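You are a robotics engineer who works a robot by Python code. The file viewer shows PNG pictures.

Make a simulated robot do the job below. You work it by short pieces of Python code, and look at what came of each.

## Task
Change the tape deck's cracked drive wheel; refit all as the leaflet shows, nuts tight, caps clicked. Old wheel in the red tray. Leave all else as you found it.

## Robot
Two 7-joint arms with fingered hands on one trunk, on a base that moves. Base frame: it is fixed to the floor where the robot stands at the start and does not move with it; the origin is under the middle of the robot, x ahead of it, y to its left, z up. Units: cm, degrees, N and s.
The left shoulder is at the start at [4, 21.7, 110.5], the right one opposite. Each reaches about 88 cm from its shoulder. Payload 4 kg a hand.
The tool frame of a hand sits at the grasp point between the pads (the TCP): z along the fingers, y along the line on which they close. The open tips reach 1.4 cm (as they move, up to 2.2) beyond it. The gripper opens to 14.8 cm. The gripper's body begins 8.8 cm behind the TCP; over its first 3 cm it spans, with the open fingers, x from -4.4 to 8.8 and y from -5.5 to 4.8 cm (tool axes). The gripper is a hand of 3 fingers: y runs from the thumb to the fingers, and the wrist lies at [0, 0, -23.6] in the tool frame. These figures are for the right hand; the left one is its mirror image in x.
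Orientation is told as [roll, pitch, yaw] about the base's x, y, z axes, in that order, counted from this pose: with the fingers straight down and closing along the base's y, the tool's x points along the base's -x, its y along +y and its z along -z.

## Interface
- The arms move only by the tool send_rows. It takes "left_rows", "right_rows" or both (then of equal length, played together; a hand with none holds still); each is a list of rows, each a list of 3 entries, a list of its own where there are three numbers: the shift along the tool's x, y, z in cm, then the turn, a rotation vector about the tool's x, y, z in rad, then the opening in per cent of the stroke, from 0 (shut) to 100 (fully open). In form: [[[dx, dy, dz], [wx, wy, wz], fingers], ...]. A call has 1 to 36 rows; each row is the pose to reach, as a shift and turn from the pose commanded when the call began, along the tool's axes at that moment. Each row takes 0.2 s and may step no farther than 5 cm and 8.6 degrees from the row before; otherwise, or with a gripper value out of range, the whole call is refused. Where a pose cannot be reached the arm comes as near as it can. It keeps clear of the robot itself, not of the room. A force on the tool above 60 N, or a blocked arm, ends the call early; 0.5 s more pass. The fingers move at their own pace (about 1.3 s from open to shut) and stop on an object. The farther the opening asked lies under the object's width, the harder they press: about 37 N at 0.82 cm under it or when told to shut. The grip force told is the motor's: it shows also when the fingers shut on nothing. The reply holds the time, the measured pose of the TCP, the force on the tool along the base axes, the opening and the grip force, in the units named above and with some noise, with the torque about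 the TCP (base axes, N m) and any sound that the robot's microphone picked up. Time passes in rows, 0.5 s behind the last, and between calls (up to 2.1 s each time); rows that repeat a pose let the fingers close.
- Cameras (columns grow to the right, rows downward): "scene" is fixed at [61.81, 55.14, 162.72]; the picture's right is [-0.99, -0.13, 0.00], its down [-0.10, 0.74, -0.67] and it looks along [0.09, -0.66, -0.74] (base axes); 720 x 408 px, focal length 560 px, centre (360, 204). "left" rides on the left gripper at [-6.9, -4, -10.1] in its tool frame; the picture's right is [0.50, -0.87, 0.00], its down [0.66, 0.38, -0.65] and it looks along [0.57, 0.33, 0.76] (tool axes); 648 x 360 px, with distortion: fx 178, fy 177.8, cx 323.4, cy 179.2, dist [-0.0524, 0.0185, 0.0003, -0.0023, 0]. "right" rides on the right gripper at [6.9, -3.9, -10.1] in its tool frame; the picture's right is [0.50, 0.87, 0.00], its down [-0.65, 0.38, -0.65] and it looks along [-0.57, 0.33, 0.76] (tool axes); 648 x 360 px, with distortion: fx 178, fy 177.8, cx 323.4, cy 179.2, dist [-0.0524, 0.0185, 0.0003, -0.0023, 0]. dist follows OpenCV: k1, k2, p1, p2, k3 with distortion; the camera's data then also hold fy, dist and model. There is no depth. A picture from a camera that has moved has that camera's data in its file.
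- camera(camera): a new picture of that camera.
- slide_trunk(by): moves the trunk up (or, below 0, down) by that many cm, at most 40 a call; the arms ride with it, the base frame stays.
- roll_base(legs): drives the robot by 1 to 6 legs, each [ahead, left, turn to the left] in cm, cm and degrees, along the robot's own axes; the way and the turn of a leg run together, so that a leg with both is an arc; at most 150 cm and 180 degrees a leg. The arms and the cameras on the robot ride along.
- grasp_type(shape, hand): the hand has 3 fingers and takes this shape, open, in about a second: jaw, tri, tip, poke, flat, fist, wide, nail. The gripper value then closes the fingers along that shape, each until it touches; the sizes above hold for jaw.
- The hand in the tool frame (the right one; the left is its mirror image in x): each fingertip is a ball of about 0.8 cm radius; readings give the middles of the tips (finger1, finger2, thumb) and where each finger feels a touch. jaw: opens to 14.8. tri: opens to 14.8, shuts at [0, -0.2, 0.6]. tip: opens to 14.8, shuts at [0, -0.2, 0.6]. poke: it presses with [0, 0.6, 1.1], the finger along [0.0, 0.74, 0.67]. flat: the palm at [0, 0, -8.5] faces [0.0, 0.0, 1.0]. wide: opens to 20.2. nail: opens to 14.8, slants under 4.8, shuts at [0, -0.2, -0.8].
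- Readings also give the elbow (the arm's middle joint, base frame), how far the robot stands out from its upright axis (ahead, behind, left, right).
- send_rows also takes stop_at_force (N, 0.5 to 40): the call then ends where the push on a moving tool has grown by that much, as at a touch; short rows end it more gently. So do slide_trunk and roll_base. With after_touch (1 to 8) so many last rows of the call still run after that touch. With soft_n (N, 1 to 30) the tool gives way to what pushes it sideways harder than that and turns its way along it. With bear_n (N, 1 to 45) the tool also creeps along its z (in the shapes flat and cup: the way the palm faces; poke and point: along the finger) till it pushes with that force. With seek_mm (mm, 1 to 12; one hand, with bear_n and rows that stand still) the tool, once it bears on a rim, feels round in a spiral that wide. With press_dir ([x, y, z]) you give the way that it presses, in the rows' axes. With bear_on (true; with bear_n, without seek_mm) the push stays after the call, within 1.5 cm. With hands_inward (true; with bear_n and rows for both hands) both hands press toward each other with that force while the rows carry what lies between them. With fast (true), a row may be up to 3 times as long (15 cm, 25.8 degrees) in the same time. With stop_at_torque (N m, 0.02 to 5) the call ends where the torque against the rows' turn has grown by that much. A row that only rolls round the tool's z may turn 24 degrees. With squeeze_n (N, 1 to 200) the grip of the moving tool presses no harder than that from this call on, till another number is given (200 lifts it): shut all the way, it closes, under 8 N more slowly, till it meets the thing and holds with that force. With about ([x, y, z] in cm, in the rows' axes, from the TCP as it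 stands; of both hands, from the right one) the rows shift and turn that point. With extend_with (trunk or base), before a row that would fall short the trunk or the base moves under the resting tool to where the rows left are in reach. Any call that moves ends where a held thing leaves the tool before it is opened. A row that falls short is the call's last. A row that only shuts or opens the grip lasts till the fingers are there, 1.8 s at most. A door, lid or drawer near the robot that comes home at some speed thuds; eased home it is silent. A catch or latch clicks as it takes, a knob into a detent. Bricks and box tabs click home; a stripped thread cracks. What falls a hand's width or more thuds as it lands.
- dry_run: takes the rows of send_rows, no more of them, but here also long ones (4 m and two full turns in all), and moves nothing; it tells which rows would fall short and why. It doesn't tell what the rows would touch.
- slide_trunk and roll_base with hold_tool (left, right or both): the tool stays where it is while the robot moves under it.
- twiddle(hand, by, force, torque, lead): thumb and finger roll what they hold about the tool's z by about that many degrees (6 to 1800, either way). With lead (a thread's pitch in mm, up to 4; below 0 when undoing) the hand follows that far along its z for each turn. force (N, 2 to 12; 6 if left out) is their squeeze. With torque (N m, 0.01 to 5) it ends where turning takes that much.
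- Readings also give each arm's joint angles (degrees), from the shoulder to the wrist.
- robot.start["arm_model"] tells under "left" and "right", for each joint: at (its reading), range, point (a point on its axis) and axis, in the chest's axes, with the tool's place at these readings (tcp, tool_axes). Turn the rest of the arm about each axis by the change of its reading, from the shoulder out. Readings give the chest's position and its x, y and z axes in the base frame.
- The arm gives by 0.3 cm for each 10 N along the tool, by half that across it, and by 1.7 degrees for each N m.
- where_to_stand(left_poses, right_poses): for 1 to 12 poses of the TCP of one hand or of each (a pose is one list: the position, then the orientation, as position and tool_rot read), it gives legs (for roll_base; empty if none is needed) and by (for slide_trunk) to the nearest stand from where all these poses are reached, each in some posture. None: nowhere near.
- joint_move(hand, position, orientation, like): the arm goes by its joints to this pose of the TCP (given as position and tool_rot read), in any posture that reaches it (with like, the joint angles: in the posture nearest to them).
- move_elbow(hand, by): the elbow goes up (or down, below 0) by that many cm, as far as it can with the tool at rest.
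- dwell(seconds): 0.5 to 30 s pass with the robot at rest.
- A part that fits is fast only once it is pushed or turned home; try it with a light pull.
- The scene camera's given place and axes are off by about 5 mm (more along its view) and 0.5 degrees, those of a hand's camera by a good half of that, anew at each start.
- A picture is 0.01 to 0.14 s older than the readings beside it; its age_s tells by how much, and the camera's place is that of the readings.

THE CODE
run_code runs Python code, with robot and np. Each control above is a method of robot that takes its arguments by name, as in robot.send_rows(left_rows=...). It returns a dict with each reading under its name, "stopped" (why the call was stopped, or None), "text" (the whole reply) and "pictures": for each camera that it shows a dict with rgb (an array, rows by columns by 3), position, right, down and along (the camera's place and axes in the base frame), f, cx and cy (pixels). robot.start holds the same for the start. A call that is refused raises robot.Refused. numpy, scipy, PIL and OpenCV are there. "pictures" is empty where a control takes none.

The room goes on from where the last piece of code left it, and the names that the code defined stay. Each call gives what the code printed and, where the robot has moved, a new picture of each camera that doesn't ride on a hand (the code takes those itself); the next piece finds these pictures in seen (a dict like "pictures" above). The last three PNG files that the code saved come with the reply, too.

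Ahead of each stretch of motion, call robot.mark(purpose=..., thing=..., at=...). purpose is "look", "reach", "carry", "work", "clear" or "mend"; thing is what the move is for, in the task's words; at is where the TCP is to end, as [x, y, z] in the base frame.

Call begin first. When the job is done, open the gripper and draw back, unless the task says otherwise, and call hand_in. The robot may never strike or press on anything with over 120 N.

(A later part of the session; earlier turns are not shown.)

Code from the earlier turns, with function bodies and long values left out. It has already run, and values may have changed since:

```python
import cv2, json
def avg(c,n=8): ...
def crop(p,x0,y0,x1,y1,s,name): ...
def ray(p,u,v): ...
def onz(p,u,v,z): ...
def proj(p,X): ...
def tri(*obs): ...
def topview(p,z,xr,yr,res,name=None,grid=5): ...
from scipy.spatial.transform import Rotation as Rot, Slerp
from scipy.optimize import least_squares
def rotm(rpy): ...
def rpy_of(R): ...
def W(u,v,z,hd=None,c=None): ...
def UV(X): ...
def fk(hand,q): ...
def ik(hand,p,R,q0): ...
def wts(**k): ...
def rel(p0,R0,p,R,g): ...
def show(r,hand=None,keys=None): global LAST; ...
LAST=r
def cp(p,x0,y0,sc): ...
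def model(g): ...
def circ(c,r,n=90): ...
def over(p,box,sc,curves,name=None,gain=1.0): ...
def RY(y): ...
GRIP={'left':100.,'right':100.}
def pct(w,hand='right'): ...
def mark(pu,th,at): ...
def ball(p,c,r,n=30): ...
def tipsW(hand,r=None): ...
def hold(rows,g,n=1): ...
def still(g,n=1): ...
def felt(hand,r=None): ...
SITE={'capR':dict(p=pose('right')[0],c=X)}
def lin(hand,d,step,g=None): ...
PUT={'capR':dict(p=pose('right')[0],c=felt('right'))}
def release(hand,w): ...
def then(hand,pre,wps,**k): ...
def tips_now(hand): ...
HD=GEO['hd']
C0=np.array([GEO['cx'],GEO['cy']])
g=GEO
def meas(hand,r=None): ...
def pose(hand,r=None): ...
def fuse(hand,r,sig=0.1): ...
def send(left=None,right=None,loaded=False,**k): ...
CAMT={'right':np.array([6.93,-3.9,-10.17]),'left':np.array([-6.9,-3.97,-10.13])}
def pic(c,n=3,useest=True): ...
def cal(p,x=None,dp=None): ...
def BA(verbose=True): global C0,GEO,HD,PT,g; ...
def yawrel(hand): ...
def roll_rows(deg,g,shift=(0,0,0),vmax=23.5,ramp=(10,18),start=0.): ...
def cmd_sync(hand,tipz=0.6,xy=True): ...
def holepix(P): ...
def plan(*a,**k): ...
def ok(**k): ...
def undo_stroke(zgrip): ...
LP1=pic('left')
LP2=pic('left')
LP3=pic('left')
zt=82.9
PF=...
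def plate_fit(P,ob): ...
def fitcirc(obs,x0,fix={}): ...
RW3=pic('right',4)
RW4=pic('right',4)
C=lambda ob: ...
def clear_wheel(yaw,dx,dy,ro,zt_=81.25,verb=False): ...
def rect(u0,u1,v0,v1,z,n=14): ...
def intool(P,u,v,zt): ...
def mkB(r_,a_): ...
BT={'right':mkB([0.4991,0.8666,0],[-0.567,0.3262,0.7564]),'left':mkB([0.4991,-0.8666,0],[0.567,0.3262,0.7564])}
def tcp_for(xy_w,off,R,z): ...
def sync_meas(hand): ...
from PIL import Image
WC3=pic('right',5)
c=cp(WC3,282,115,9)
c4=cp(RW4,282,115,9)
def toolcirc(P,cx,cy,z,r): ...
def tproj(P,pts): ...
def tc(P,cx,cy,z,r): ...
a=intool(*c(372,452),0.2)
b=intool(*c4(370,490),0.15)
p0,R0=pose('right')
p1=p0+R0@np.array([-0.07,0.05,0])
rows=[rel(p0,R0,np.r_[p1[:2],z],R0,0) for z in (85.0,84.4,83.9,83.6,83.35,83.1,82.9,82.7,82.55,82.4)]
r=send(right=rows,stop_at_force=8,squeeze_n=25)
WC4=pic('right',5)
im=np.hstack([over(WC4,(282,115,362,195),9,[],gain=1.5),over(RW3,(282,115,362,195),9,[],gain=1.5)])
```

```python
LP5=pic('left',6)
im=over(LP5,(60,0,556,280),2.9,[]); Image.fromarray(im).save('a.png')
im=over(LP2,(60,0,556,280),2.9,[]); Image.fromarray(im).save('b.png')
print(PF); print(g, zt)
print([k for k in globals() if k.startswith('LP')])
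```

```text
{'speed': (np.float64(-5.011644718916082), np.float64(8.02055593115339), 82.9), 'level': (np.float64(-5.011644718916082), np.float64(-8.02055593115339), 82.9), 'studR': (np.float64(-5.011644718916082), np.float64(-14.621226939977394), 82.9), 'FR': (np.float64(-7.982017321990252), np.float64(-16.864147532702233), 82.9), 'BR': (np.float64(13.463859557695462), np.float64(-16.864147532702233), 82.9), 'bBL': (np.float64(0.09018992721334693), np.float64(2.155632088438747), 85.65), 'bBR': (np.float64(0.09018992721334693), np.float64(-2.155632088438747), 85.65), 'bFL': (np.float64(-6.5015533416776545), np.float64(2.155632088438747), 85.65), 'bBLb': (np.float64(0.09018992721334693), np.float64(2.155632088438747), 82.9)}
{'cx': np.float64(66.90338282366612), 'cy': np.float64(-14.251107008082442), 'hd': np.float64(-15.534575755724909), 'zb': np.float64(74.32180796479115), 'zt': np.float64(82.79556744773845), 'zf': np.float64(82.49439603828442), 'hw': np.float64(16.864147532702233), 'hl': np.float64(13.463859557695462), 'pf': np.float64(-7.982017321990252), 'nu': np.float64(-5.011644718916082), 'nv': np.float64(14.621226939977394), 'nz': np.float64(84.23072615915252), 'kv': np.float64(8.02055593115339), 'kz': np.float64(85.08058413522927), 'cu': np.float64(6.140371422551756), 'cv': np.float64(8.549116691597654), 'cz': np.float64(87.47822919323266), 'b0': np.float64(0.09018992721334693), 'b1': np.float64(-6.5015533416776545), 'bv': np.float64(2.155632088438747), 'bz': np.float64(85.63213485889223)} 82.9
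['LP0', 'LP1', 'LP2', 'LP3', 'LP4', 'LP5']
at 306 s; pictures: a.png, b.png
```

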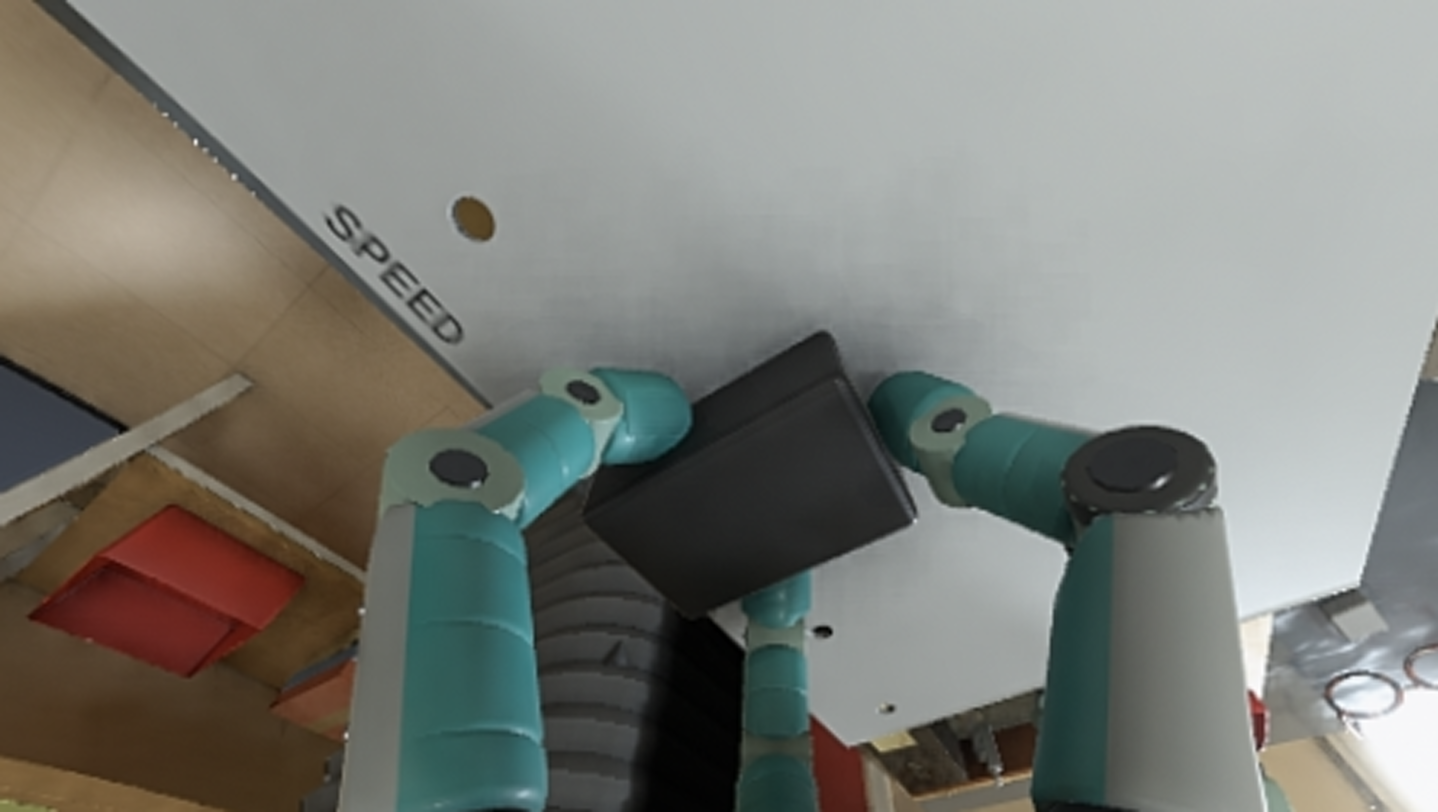

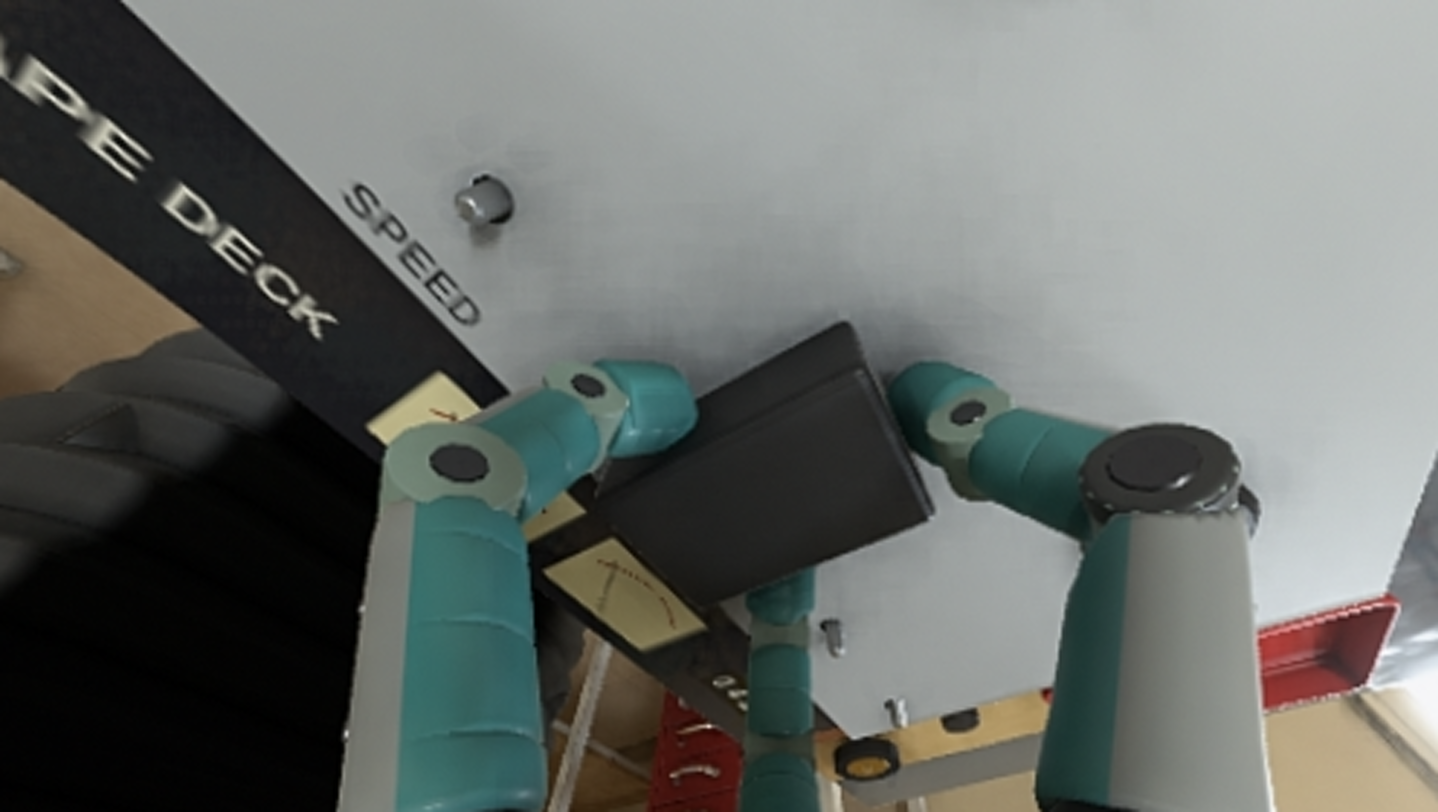

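```python
ob5=dict(speed=(473,218),level=(823,632),studR=(887,708),FR=(846,746),BR=(1360,589),bBL=(841,378),bBR=(916,520),bFL=(584,514),bBLb=(825,330))
ob2=dict(speed=(491,200),level=(832,625),studR=(896,706),FR=(851,738),BR=(1390,596),bBL=(866,369),bBR=(934,513),bFL=(596,496),bBLb=(848,321))
x5,e5=plate_fit(LP5,ob5); x2,e2=plate_fit(LP2,ob2)
print(x5.round(2),e5.round(2)); print(x2.round(2),e2.round(2)); print((x5-x2).round(2))
print(pose('left'),UV(pose('left')[0]),meas('left'))
for k in ('LP0','LP1','LP2','LP3','LP4','LP5'): print(k,UV(globals()[k]['tcp']))
print(LAST['left_wrist_force'],LAST['left_moment'],LAST['left_gripper_force'],LAST['left_width'])
im=np.vstack([over(LP3,(60,0,556,280),2.0,[]),over(LP1,(60,0,556,280),2.0,[])]); Image.fromarray(im).save('a.png')
```

```text
[-0.6   0.03  0.16 -0.    2.19  0.19] 0.44
[-0.05  0.08  0.08 -0.04  0.2  -0.17] 1.03
[-0.54 -0.05  0.09  0.04  1.98  0.36]
(array([71.82239656, 15.00568254, 92.30430263]), array([[-2.67674458e-01, -9.63509404e-01,  1.16699884e-04],
       [-9.63509312e-01,  2.67674484e-01,  4.20436699e-04],
       [-4.36332294e-04,  9.87410443e-08, -9.99999905e-01]])) [-3.1  29.51 92.3 ] (array([71.82, 15.09, 92.32]), array([[-0.26891941, -0.96315834, -0.00289271],
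       [-0.9631611 ,  0.26891231,  0.00261973],
       [-0.00174533,  0.00349065, -0.99999238]]))
LP0 [-3.120e+00  3.000e-02  8.949e+01]
LP1 [-3.090e+00 -2.000e-02  8.493e+01]
LP2 [-3.080e+00 -2.000e-02  8.492e+01]
LP3 [-3.080e+00 -2.000e-02  9.183e+01]
LP4 [-3.1  29.51 92.3 ]
LP5 [-3.1  29.51 92.3 ]
[0.5, 0.1, -5.8] [0.06, 0.21, -0.03] 37.0 5.16
at 306 s; pictures: a.png
```

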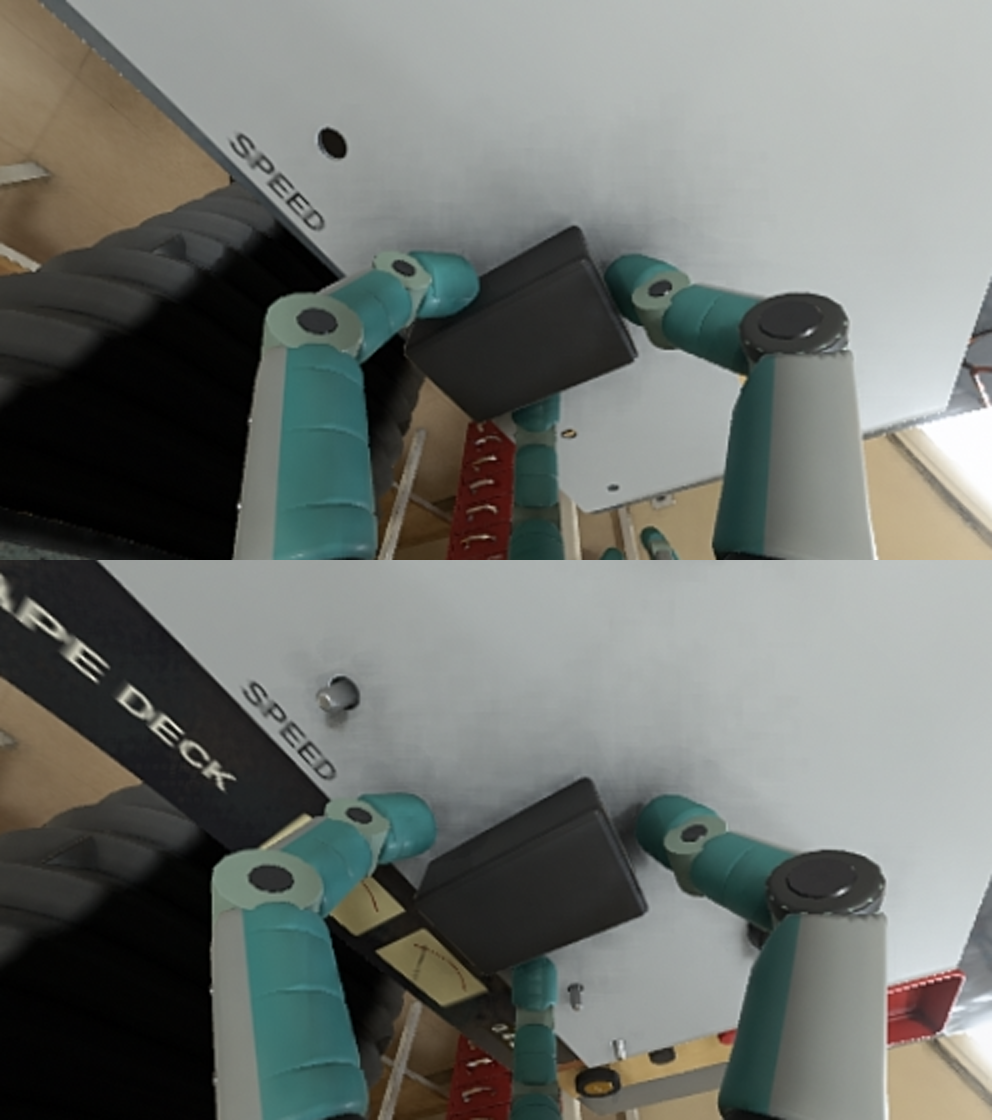

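```python
def tiles(P,cs,s=12,h=14,curves=[]):
    out=[]
    for (x,y) in cs:
        x0=int(round(60+x/2.9))-h; y0=int(round(y/2.9))-h
        out.append(over(P,(x0,y0,x0+2*h,y0+2*h),s,curves)); print((x0,y0),end=' ')
    print(); return np.hstack(out)
cs=[(482,210),(828,630),(890,710),(850,742)]
im=np.vstack([tiles(P,cs) for P in (LP1,LP2,LP5)]); Image.fromarray(im).save('a.png')
```

```text
(212, 58) (332, 203) (353, 231) (339, 242) 
(212, 58) (332, 203) (353, 231) (339, 242) 
(212, 58) (332, 203) (353, 231) (339, 242)
at 306 s; pictures: a.png
```

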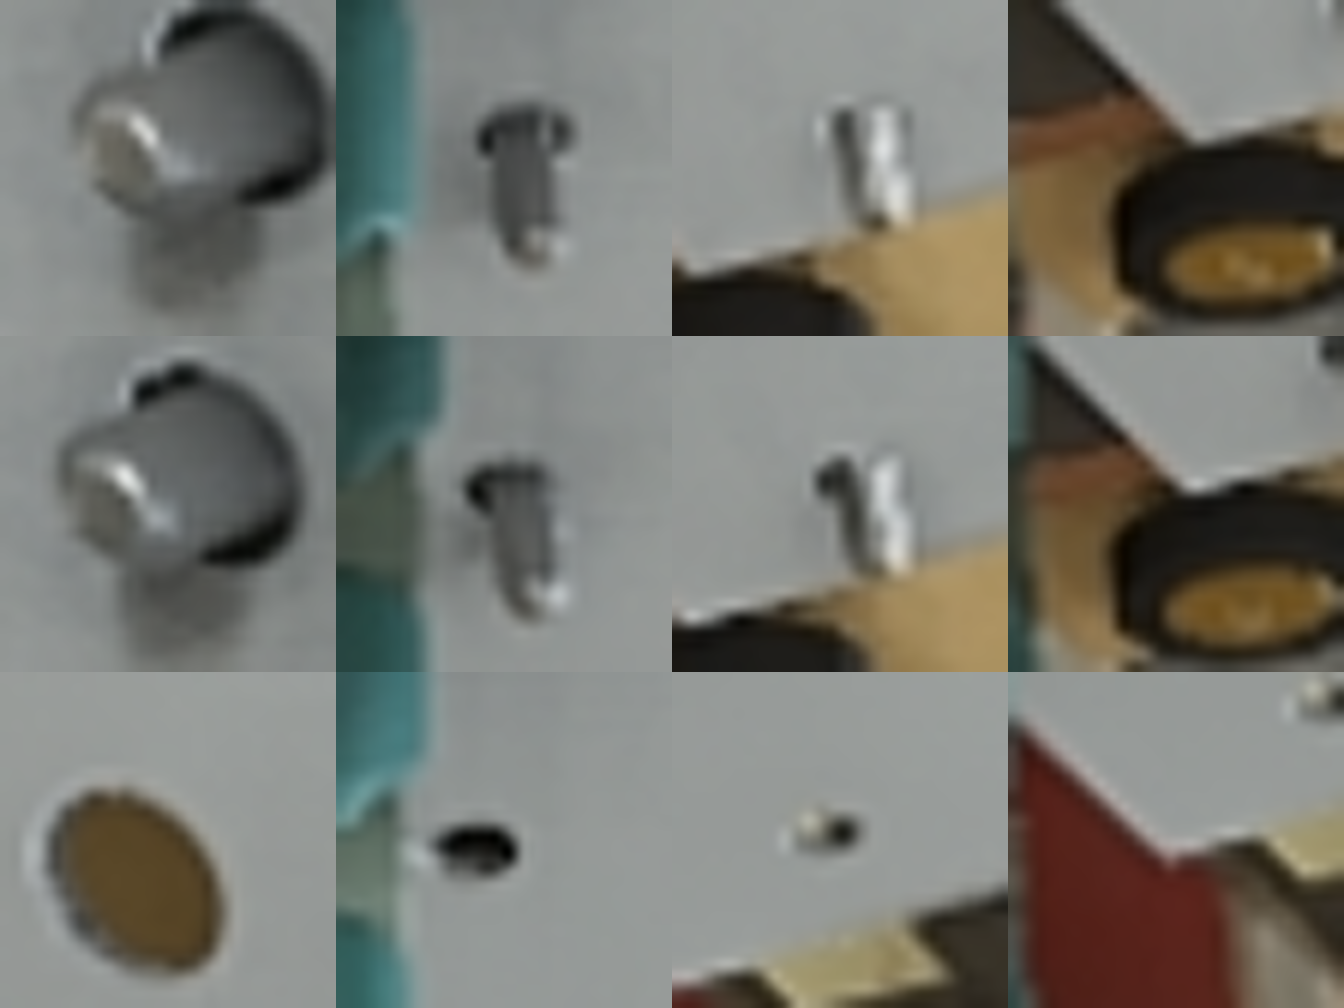

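```python
cs=[(838,322),(855,372),(927,514),(592,502),(1378,592)]
im=np.vstack([tiles(P,cs,s=10) for P in (LP1,LP5)]); im=np.clip(im*1.6,0,255).astype(np.uint8); Image.fromarray(im).save('a.png')
```

```text
(335, 97) (341, 114) (366, 163) (250, 159) (521, 190) 
(335, 97) (341, 114) (366, 163) (250, 159) (521, 190)
at 306 s; pictures: a.png
```

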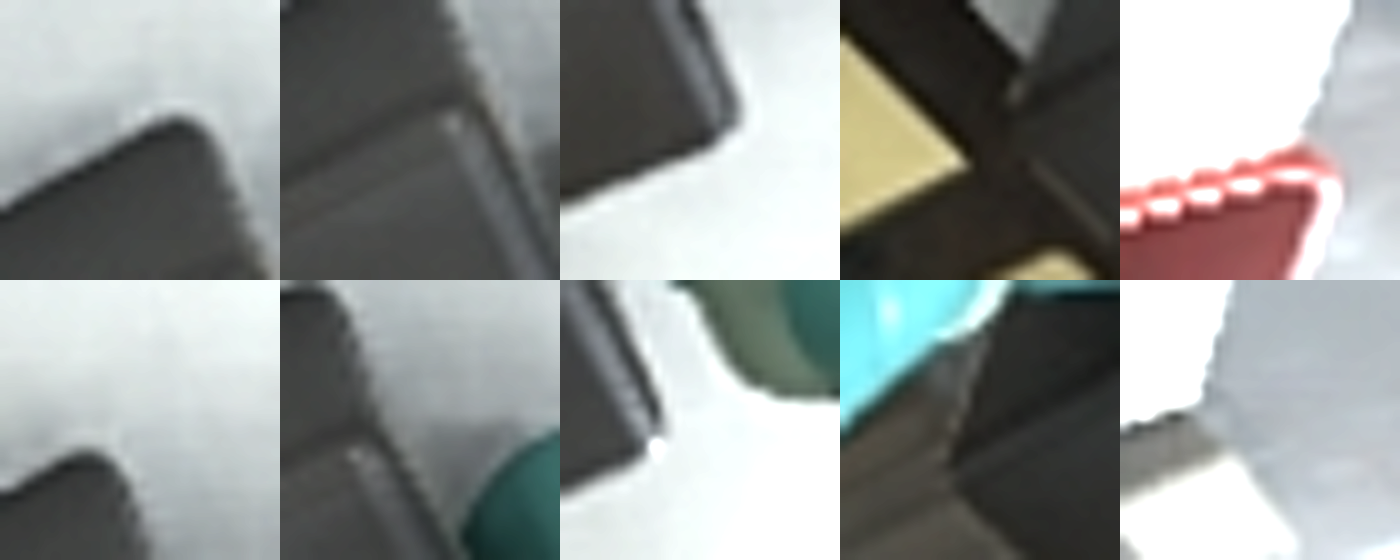

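```python
def tp_(o,xy,s): return (o[0]+xy[0]/s-.5,o[1]+xy[1]/s-.5)
O1=dict(speed=(212,58),level=(332,203),studR=(353,231),FR=(339,242)); O2=dict(bBLb=(335,97),bBL=(341,114),bBR=(366,163),bFL=(250,159),BR=(521,190))
k1=dict(speed=(238,103),level=(189,130),studR=(190,128),FR=(189,145),bBLb=(185,115),bBL=(175,120),bBR=(182,122),bFL=(168,125),BR=(180,150))
k5=dict(speed=(131,208),level=(137,178),studR=(155,160),FR=(160,196),bBLb=(98,168),bBL=(78,173),bBR=(104,165),bFL=(108,188),BR=(80,130))
def pk(k): return {n:(tp_(O1[n],v,12) if n in O1 else tp_(O2[n],v,10)) for n,v in k.items()}
px1,px5=pk(k1),pk(k5)
# plate points in the left tool frame at LP1
zt1={n:84.93-PF[n][2] for n in px1}
T1={n:intool(LP1,*px1[n],zt1[n]) for n in px1}
for n in T1: print(n,UV(SITE['plate']['p']+RY(90)@T1[n]),np.round(PF[n],2))
def inhand_fit(P,px,T=T1):
    ns=[n for n in px]; X=np.array([T[n] for n in ns]); uv=np.array([px[n] for n in ns]); q=cal(P,dp=np.zeros(6))
    f=lambda x:(proj(q,tproj(P,Rot.from_rotvec(np.radians(x[3:])).apply(X)+x[:3]))-uv).ravel()
    o=least_squares(f,np.zeros(6)); cov=np.linalg.inv(o.jac.T@o.jac)*0.3**2
    print('d(tool)',o.x.round(2),'sd',np.sqrt(np.diag(cov)).round(2),'rms',np.sqrt(np.mean(o.fun**2)).round(2)); return o.x
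print(inhand_fit(LP1,px1).round(3)); d5=inhand_fit(LP5,px5)
def hand_for(d,dz=0):
    Rd=Rot.from_rotvec(np.radians(d[3:])).as_matrix(); R=RY(90)@Rd.T; return SITE['plate']['p']+[0,0,dz]-R@d[:3],R
ph,Rh=hand_for(d5); print(UV(ph),rpy_of(Rh))
```

```text
speed [-4.96  8.05 82.89] [-5.01  8.02 82.9 ]
level [-4.92 -7.87 82.89] [-5.01 -8.02 82.9 ]
studR [ -4.99 -14.57  82.89] [ -5.01 -14.62  82.9 ]
FR [ -7.96 -16.81  82.89] [ -7.98 -16.86  82.9 ]
bBLb [ 0.22  2.17 82.89] [ 0.09  2.16 82.9 ]
bBL [ 0.16  2.18 85.64] [ 0.09  2.16 85.65]
bBR [ 0.3  -1.98 85.64] [ 0.09 -2.16 85.65]
bFL [-6.46  2.27 85.64] [-6.5   2.16 85.65]
BR [ 13.51 -16.91  82.89] [ 13.46 -16.86  82.9 ]
d(tool) [-0. -0. -0. -0.  0.  0.] sd [0.01 0.01 0.02 0.1  0.08 0.05] rms 0.0
[-0. -0. -0. -0.  0.  0.]
d(tool) [ 0.06  0.59 -0.14 -2.17  0.18 -0.5 ] sd [0.01 0.01 0.02 0.1  0.08 0.05] rms 0.38
[-2.49e+00  3.00e-02  8.48e+01] [-2.16634291 -0.19398688 73.9640924 ]
at 306 s; pictures: none, as the robot has not moved
```

```python
cmd_sync('right',xy=False)
p0,R0=pose('right'); print(UV(p0))
nutR0=np.r_[0.5*(PUT['nutR']['p'][:2]+PUT['nutR']['c'][:2]),0]
pre=still(pct(3.4),2)
rr=then('right',pre,[dict(p=np.r_[p0[:2],90.8],R=RY(0),v=3.0,b=2.5),dict(p=W(-7,-21,90.8),R=RY(95),g=pct(4.2),b=4),dict(p=nutR0+[0,0,86.5],R=RY(130))],vend=1.0)
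print(len(rr))
pl,Rl=pose('left')
ph,Rh=hand_for(d5,2.35)
ll=plan('left',[dict(p=np.r_[ph[:2],92.0],R=Rh,b=3),dict(p=ph,v=1.5)],vmax=3.8,acc=0.8,v0=0.4)
print(len(ll))
print(np.array([UV(p0+R0@np.array(r_[0])) for r_ in rr]).round(1).tolist())
print(np.array([UV(pl+Rl@np.array(r_[0])) for r_ in ll]).round(1).tolist())
ok(right=rr); ok(left=ll)
```

```text
[ 5.120e+00 -4.000e-02  8.241e+01]
25
15
[[5.1, -0.0, 82.4], [5.1, -0.0, 82.4], [5.1, -0.0, 83.6], [5.1, -0.0, 86.1], [5.1, -0.1, 89.0], [4.9, -0.5, 90.5], [4.3, -1.5, 90.8], [3.3, -3.2, 90.8], [2.3, -4.9, 90.8], [1.3, -6.7, 90.8], [0.3, -8.4, 90.8], [-0.8, -10.2, 90.8], [-1.8, -12.0, 90.8], [-2.8, -13.7, 90.8], [-3.8, -15.5, 90.8], [-4.8, -17.2, 90.8], [-5.8, -18.9, 90.8], [-6.5, -20.1, 90.8], [-7.0, -20.9, 90.5], [-7.3, -21.5, 90.1], [-7.7, -22.2, 89.3], [-8.1, -23.0, 88.4], [-8.6, -23.7, 87.5], [-8.8, -24.2, 86.8], [-9.0, -24.5, 86.5]]
[[-3.1, 28.8, 92.3], [-3.0, 27.3, 92.3], [-3.0, 25.1, 92.3], [-3.0, 22.2, 92.2], [-2.9, 18.7, 92.2], [-2.8, 15.0, 92.2], [-2.7, 11.4, 92.1], [-2.6, 7.8, 92.1], [-2.6, 4.5, 92.0], [-2.5, 2.1, 91.9], [-2.5, 0.8, 91.3], [-2.5, 0.3, 90.4], [-2.5, 0.0, 89.2], [-2.5, 0.0, 87.9], [-2.5, 0.0, 87.2]]
Traceback (most recent call last):
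  File "code99", line 13, in <module>
    ok(right=rr); ok(left=ll)
                  ~~^^^^^^^^^
  File "code51", line 14, in ok
    if not t.startswith('every row'): raise RuntimeError(t)
                                      ^^^^^^^^^^^^^^^^^^^^^
RuntimeError: left hand would fall short: row 11, 12, 13, 14, 15 (row 11: the arm would meet the other arm; short by 1.4 cm and 0.0 degrees; the last pose is in reach with the trunk moved by 10.0 cm; with extend_with the robot looks for a place from which the rows are in reach)
left fingertips at the last pose, as now bent (base frame): [[63.8, -10.3, 86.5], [62.3, -15.7, 86.5], [67.7, -14.4, 86.7]]
at 306 s; pictures: scene
```

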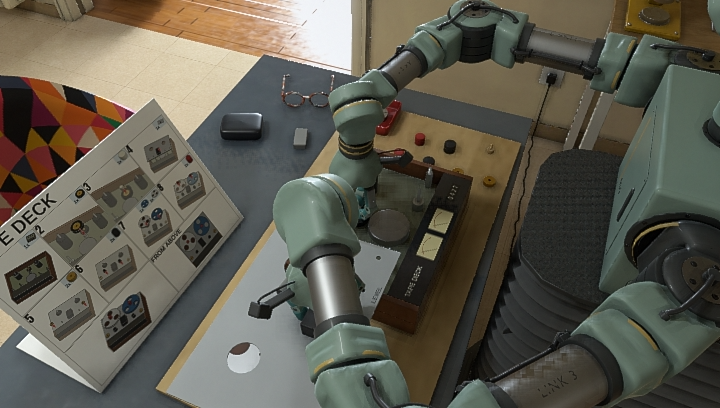

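```python
rr=then('right',pre,[dict(p=np.r_[p0[:2],90.8],R=RY(0),v=3.2,b=2.5),dict(p=W(-7.6,-22,90.8),R=RY(50),g=pct(4.2),b=4),dict(p=nutR0+[0,0,86.5],R=RY(70))],vend=0.8)
print(len(rr)); ok(right=rr)
mark('clear','white cap',nutR0+[0,0,86.5])
r=send(right=rr)
SC=pic('scene',4); 
Image.fromarray(over(SC,(320,150,440,260),8,[],gain=1.5)).save('a.png')
r2=roll_rows(230,GRIP['right'])
last=r2[-1]
r2=r2+[[[0,0,dz],last[1],last[2]] for dz in (1.2,3.4,5.6,6.8,7.0)]
print(len(r2)); ok(right=r2,left=ll+[ll[-1]]*(len(r2)-len(ll)))
```

```text
18
t=312.0 | right pos [51.56, -35.57, 86.66] uv [ -9.07 -24.65  86.66] rot [0.2, 0.2, 54.4] F [0.3, -0.7, 0.1] M [-0.01, -0.04, 0.01] w 3.95 gf 0.1 | left_touch: [[-2.31, 1.56, 0.51], [2.32, 1.54, 0.44], [0.07, -2.72, 0.46]] | right joints allow a turn about the tool's z of: [140.0, -240.0]
   est right [ 51.63 -35.49  86.53] [ -9.03 -24.55  86.53] rot [5.000e-02 5.000e-02 5.445e+01] resid [-0.1  -0.11  0.16]
17
at 312 s; pictures: scene, a.png
```

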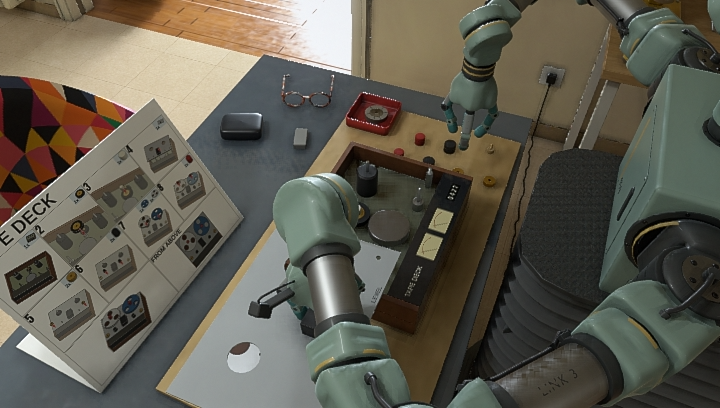

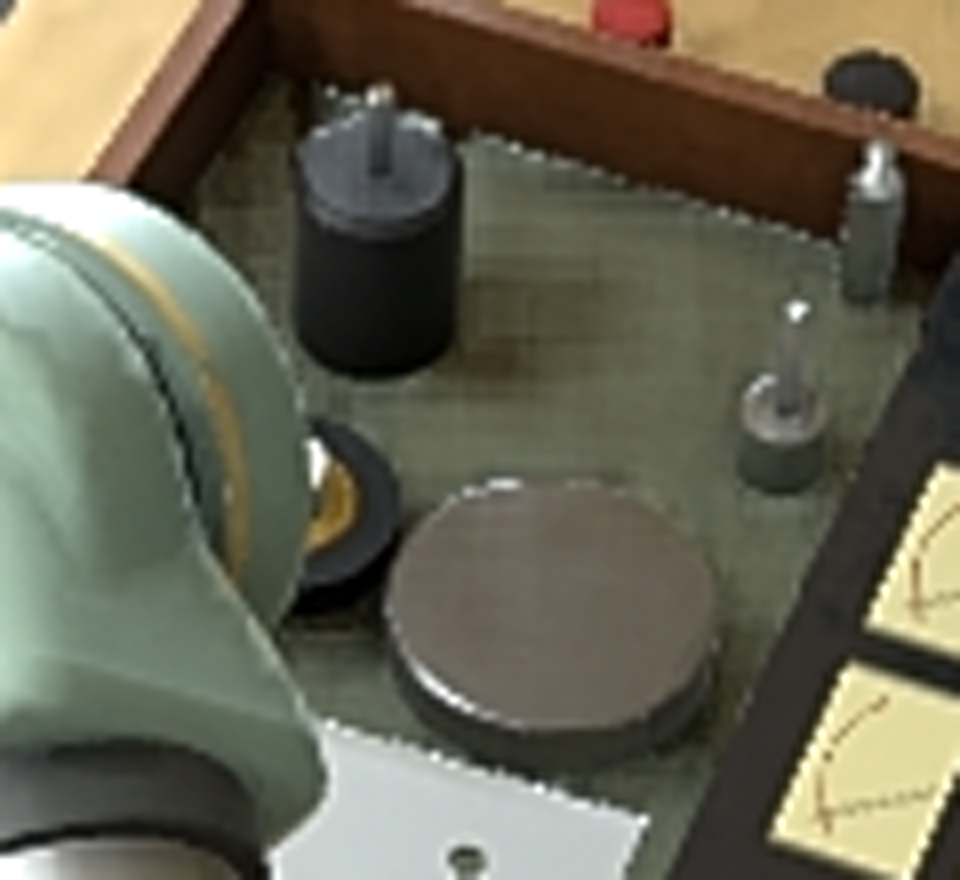

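```python
RC=pic('right',6)
print(proj(cal(RC),W(4.9,0,82.4)))
Image.fromarray(over(RC,(160,100,480,330),4.4,[],gain=1.4)).save('a.png')
```

```text
[[218.75635745 255.59709093]]
at 312 s; pictures: a.png
```

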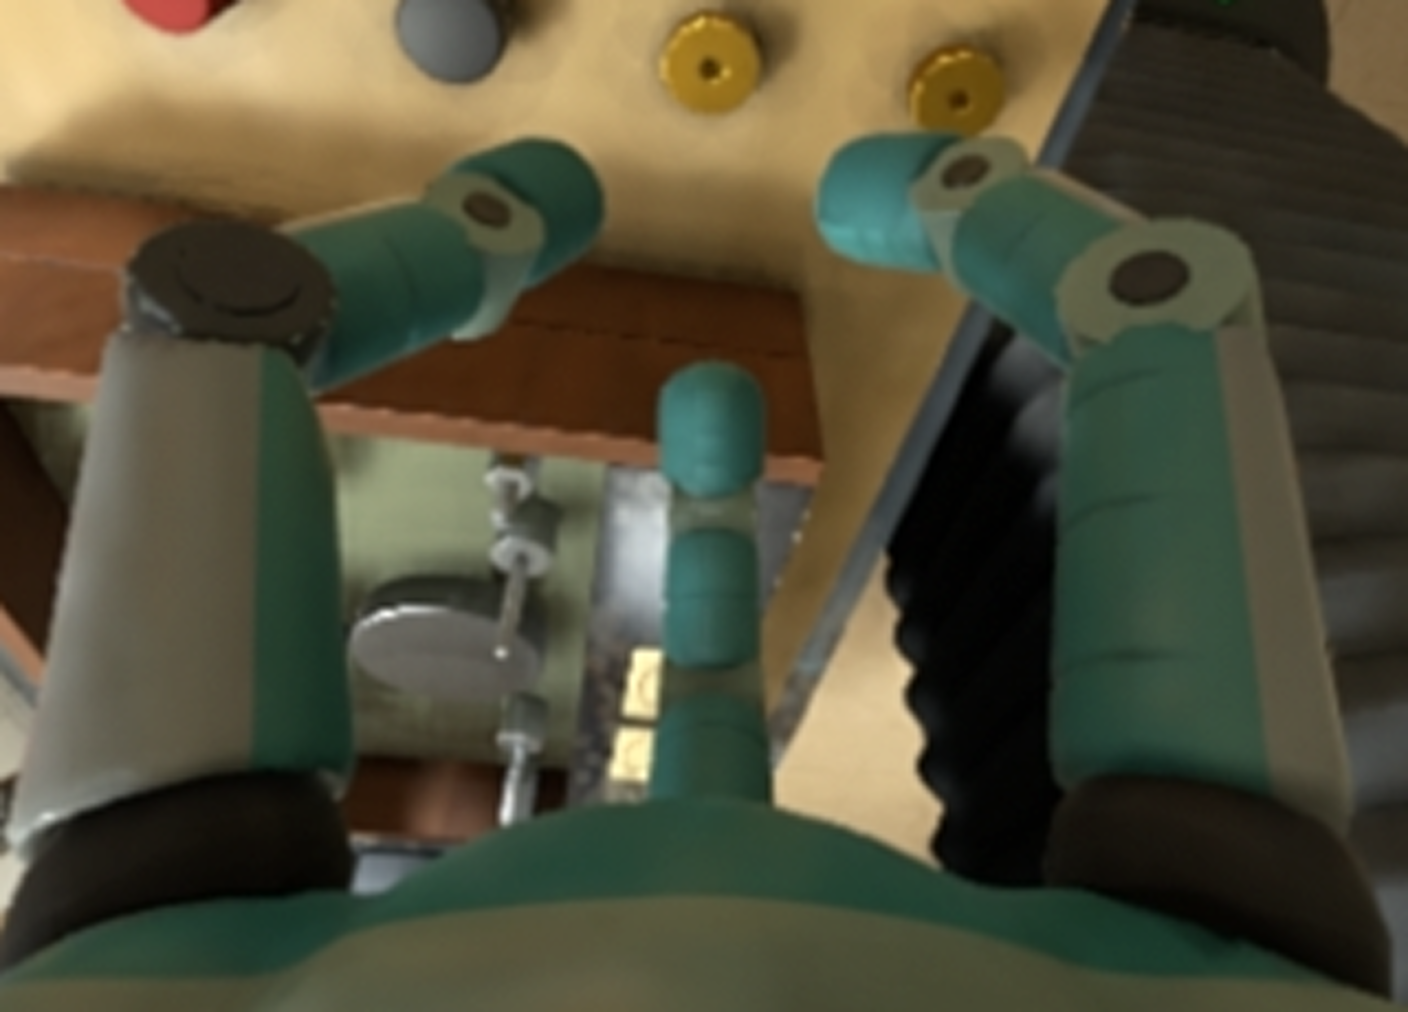

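```python
SC=pic('scene',8); LP6=pic('left',4)
a=over(SC,(340,185,390,235),14,[circ(W(4.9,0,82.42),.95,30),circ(W(4.9,0,81.1),1.9,40)],gain=1.2)
b=over(SC,(340,185,390,235),14,[],gain=1.0)
Image.fromarray(np.hstack([a,b])).save('a.png'); print(proj(cal(LP6),W(4.9,0,82.4)))
```

```text
[[435.89163551 225.35630897]]
at 312 s; pictures: a.png
```

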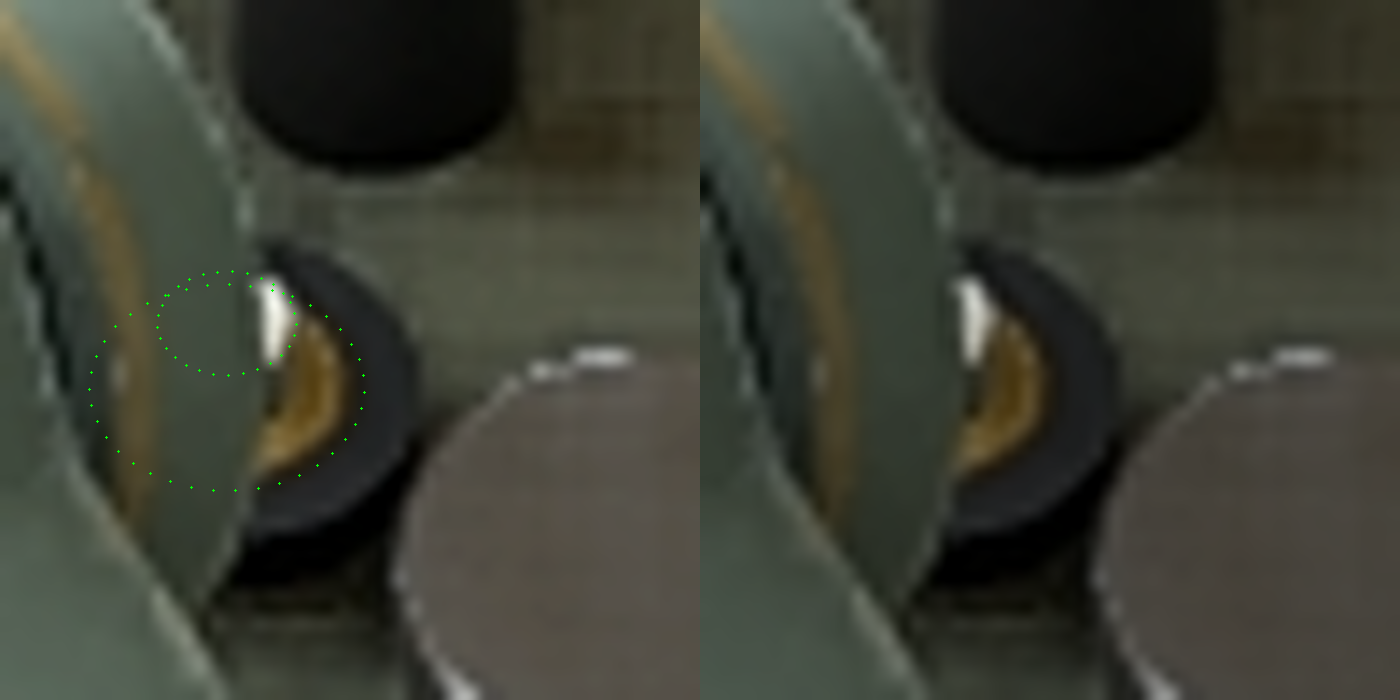

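```python
mark('carry','top plate',hand_for(d5)[0])
r=send(left=ll,right=r2,loaded=True)
LP7=pic('left',6); RN0=pic('right',6); SP=pic('scene',6)
Image.fromarray(over(LP7,(60,0,556,280),2.9,[])).save('a.png')
Image.fromarray(over(RN0,(0,0,648,360),2.2,[],gain=1.3)).save('b.png')
Image.fromarray(over(SP,(260,120,500,350),5,[],gain=1.3)).save('c.png')
```

```text
t=316.5 | left pos [64.59, -13.58, 87.1] uv [-2.41e+00  3.00e-02  8.71e+01] rot [-2.0, -0.4, 74.0] F [0.3, -0.2, -4.5] M [0.05, 0.17, 0.01] w 5.12 gf 37.2 | right pos [51.49, -35.58, 79.57] uv [ -9.14 -24.68  79.57] rot [0.0, 0.1, -75.4] F [-0.6, 0.9, 0.0] M [0.01, 0.02, 0.01] w 3.95 gf 0.0 | left_touch: [[-2.28, 1.59, 0.51], [2.32, 1.52, 0.56], [-0.04, -2.68, 0.52]] | left joints allow a turn about the tool's z of: [230.0, -140.0] | right joints allow a turn about the tool's z of: [360.0, -20.0]
   est left [ 64.52 -13.55  87.15] [-2.480e+00  3.000e-02  8.715e+01] rot [-2.17 -0.19 73.96] resid [ 0.07 -0.03 -0.05]
   est right [ 51.62 -35.49  79.53] [ -9.04 -24.56  79.53] rot [-7.000e-02  1.000e-02 -7.555e+01] resid [-0.13 -0.09  0.04]
at 316 s; pictures: scene, a.png, b.png, c.png
```

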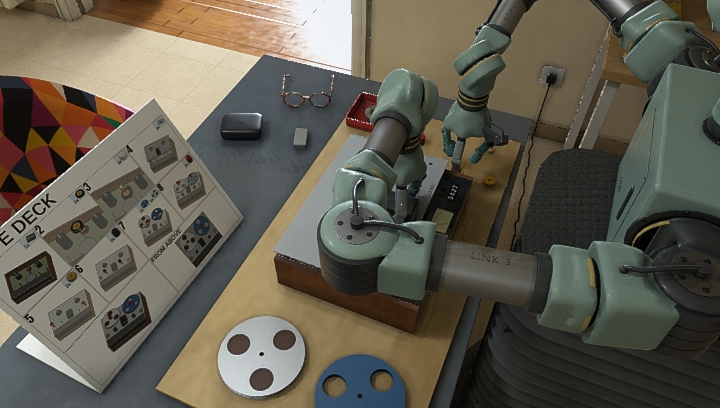

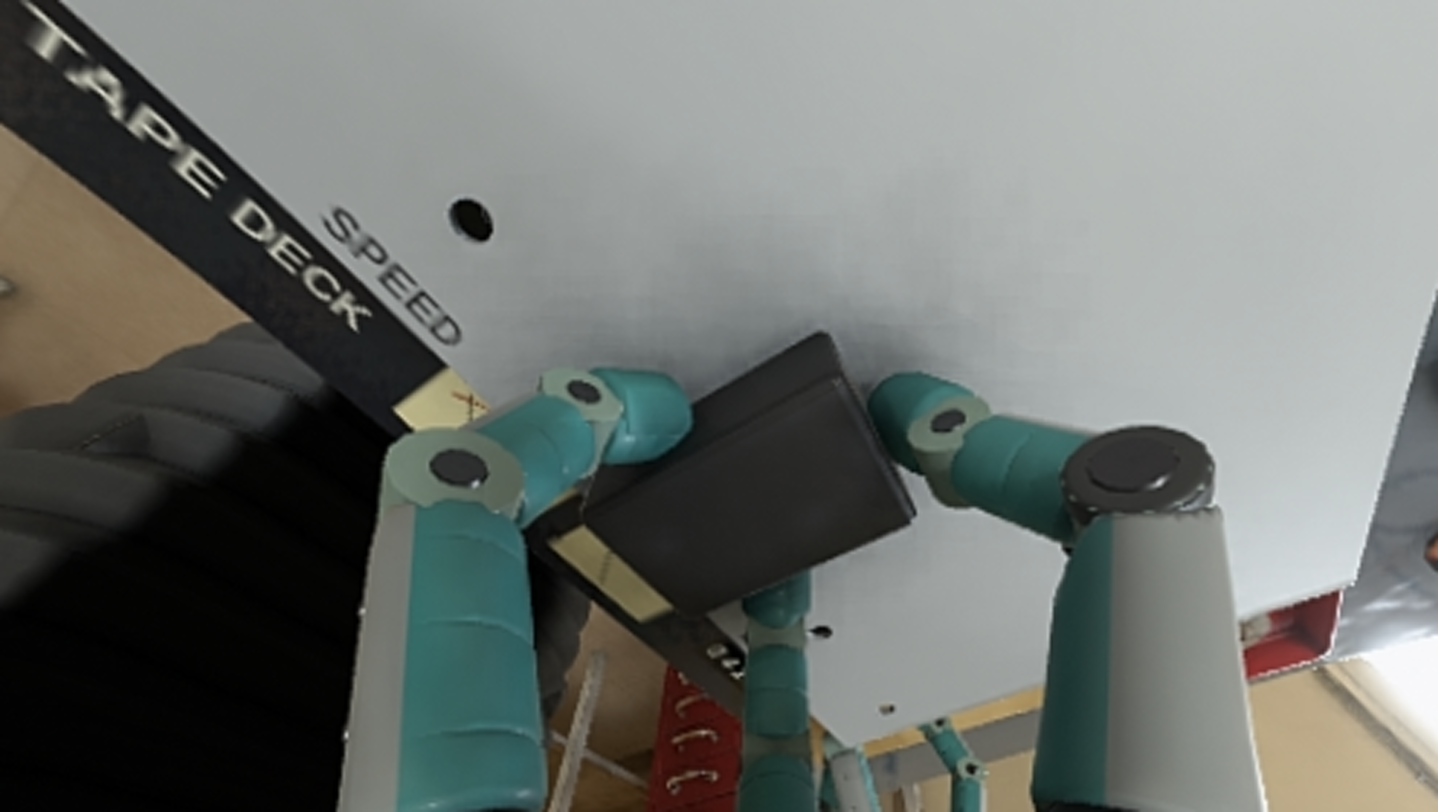

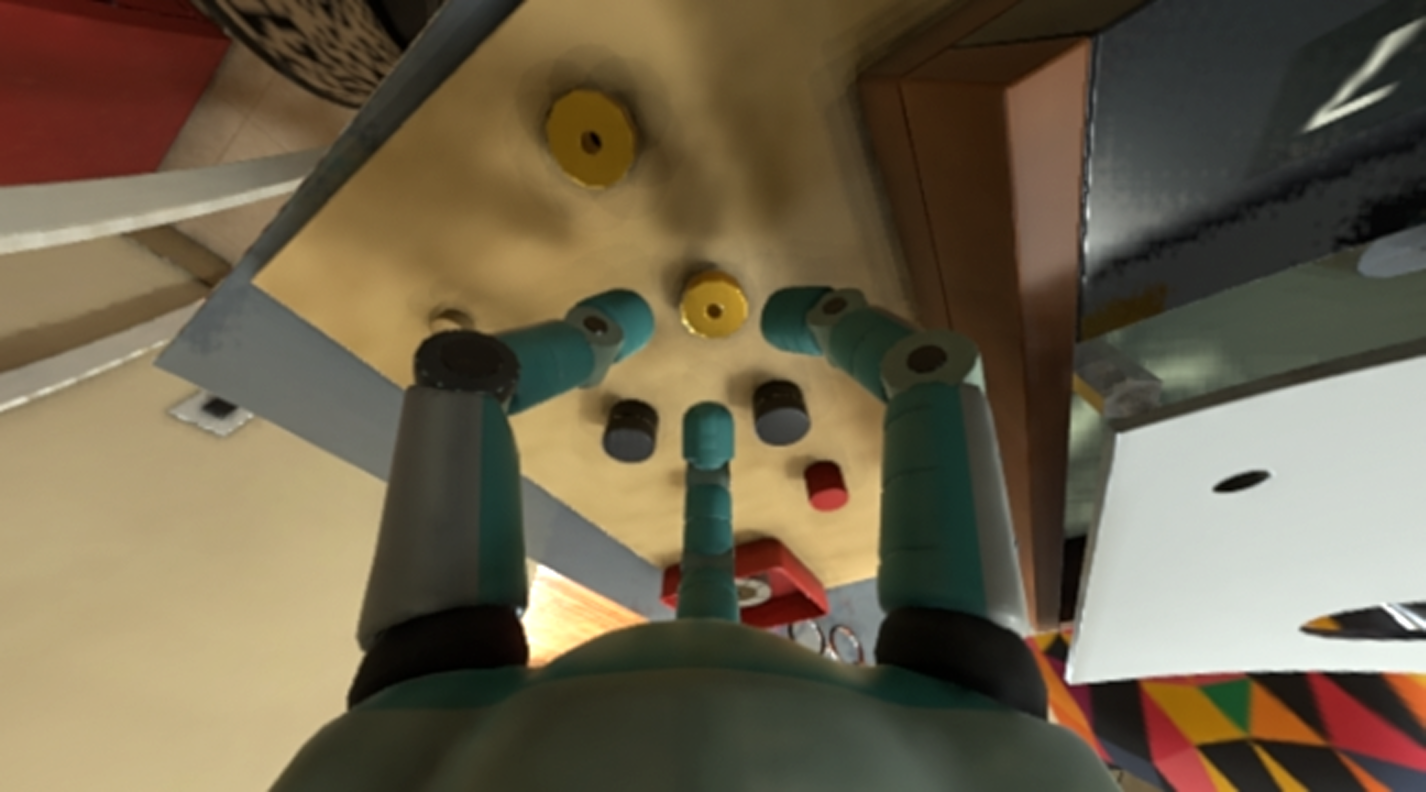

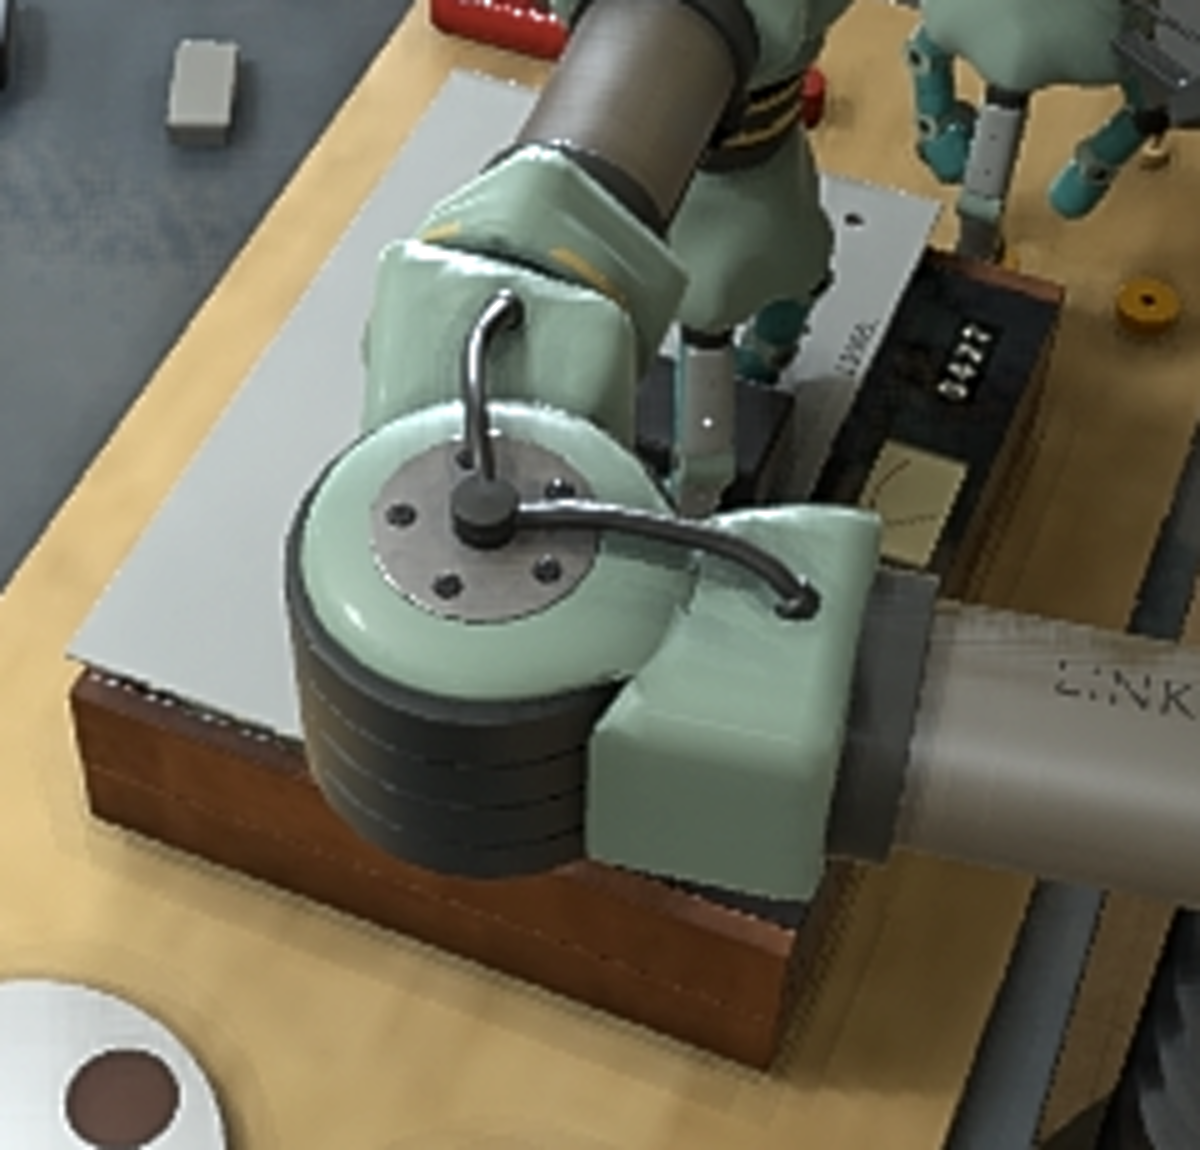

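```python
def camq(P,tp,R):
    """camera of picture P put at tool pose (tp,R)"""
    q=cal(P,dp=np.zeros(6)); A=np.stack([P['right'],P['down'],P['along']],1); u_,_,vt=np.linalg.svd(A); A=u_@vt
    Rt=A@BT[P['cam']]; M=R@Rt.T; q=dict(q)
    q['position']=tp+R@(CAMT[P['cam']]+Rt.T@(q['position']-P['position']))
    for k in ('right','down','along'): q[k]=M@q[k]
    return q
def ortho(P,q,z,ur,vr,res=0.03):
    us=np.arange(ur[1],ur[0],-res); vs=np.arange(vr[1],vr[0],-res); U,V=np.meshgrid(us,vs,indexing='ij')
    h=np.radians(HD); X=np.stack([C0[0]+U*np.cos(h)-V*np.sin(h),C0[1]+U*np.sin(h)+V*np.cos(h),z+0*U],-1)
    px=proj(q,X.reshape(-1,3)).reshape(U.shape+(2,)).astype(np.float32)
    return cv2.remap(P['rgb'].astype(np.float32),px[...,0],px[...,1],cv2.INTER_CUBIC).clip(0,255).astype(np.uint8)
q1=camq(LP1,SITE['plate']['p'],RY(90)); q7=camq(LP7,*pose('left'))
A=ortho(LP1,q1,82.5,(-15,-3),(-19,19),0.027); B=ortho(LP7,q7,82.5,(-15,-3),(-19,19),0.027)
Image.fromarray(np.vstack([A,B])).save('a.png')
im=np.vstack([tiles(LP7,[(482,210),(828,630),(890,710),(850,742)])]); Image.fromarray(im).save('b.png')
im=tiles(LP7,[(838,322),(855,372),(927,514),(592,502),(1378,592)],s=10); Image.fromarray(np.clip(im*1.6,0,255).astype(np.uint8)).save('c.png')
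```

```text
(212, 58) (332, 203) (353, 231) (339, 242) 
(335, 97) (341, 114) (366, 163) (250, 159) (521, 190)
at 316 s; pictures: a.png, b.png, c.png
```

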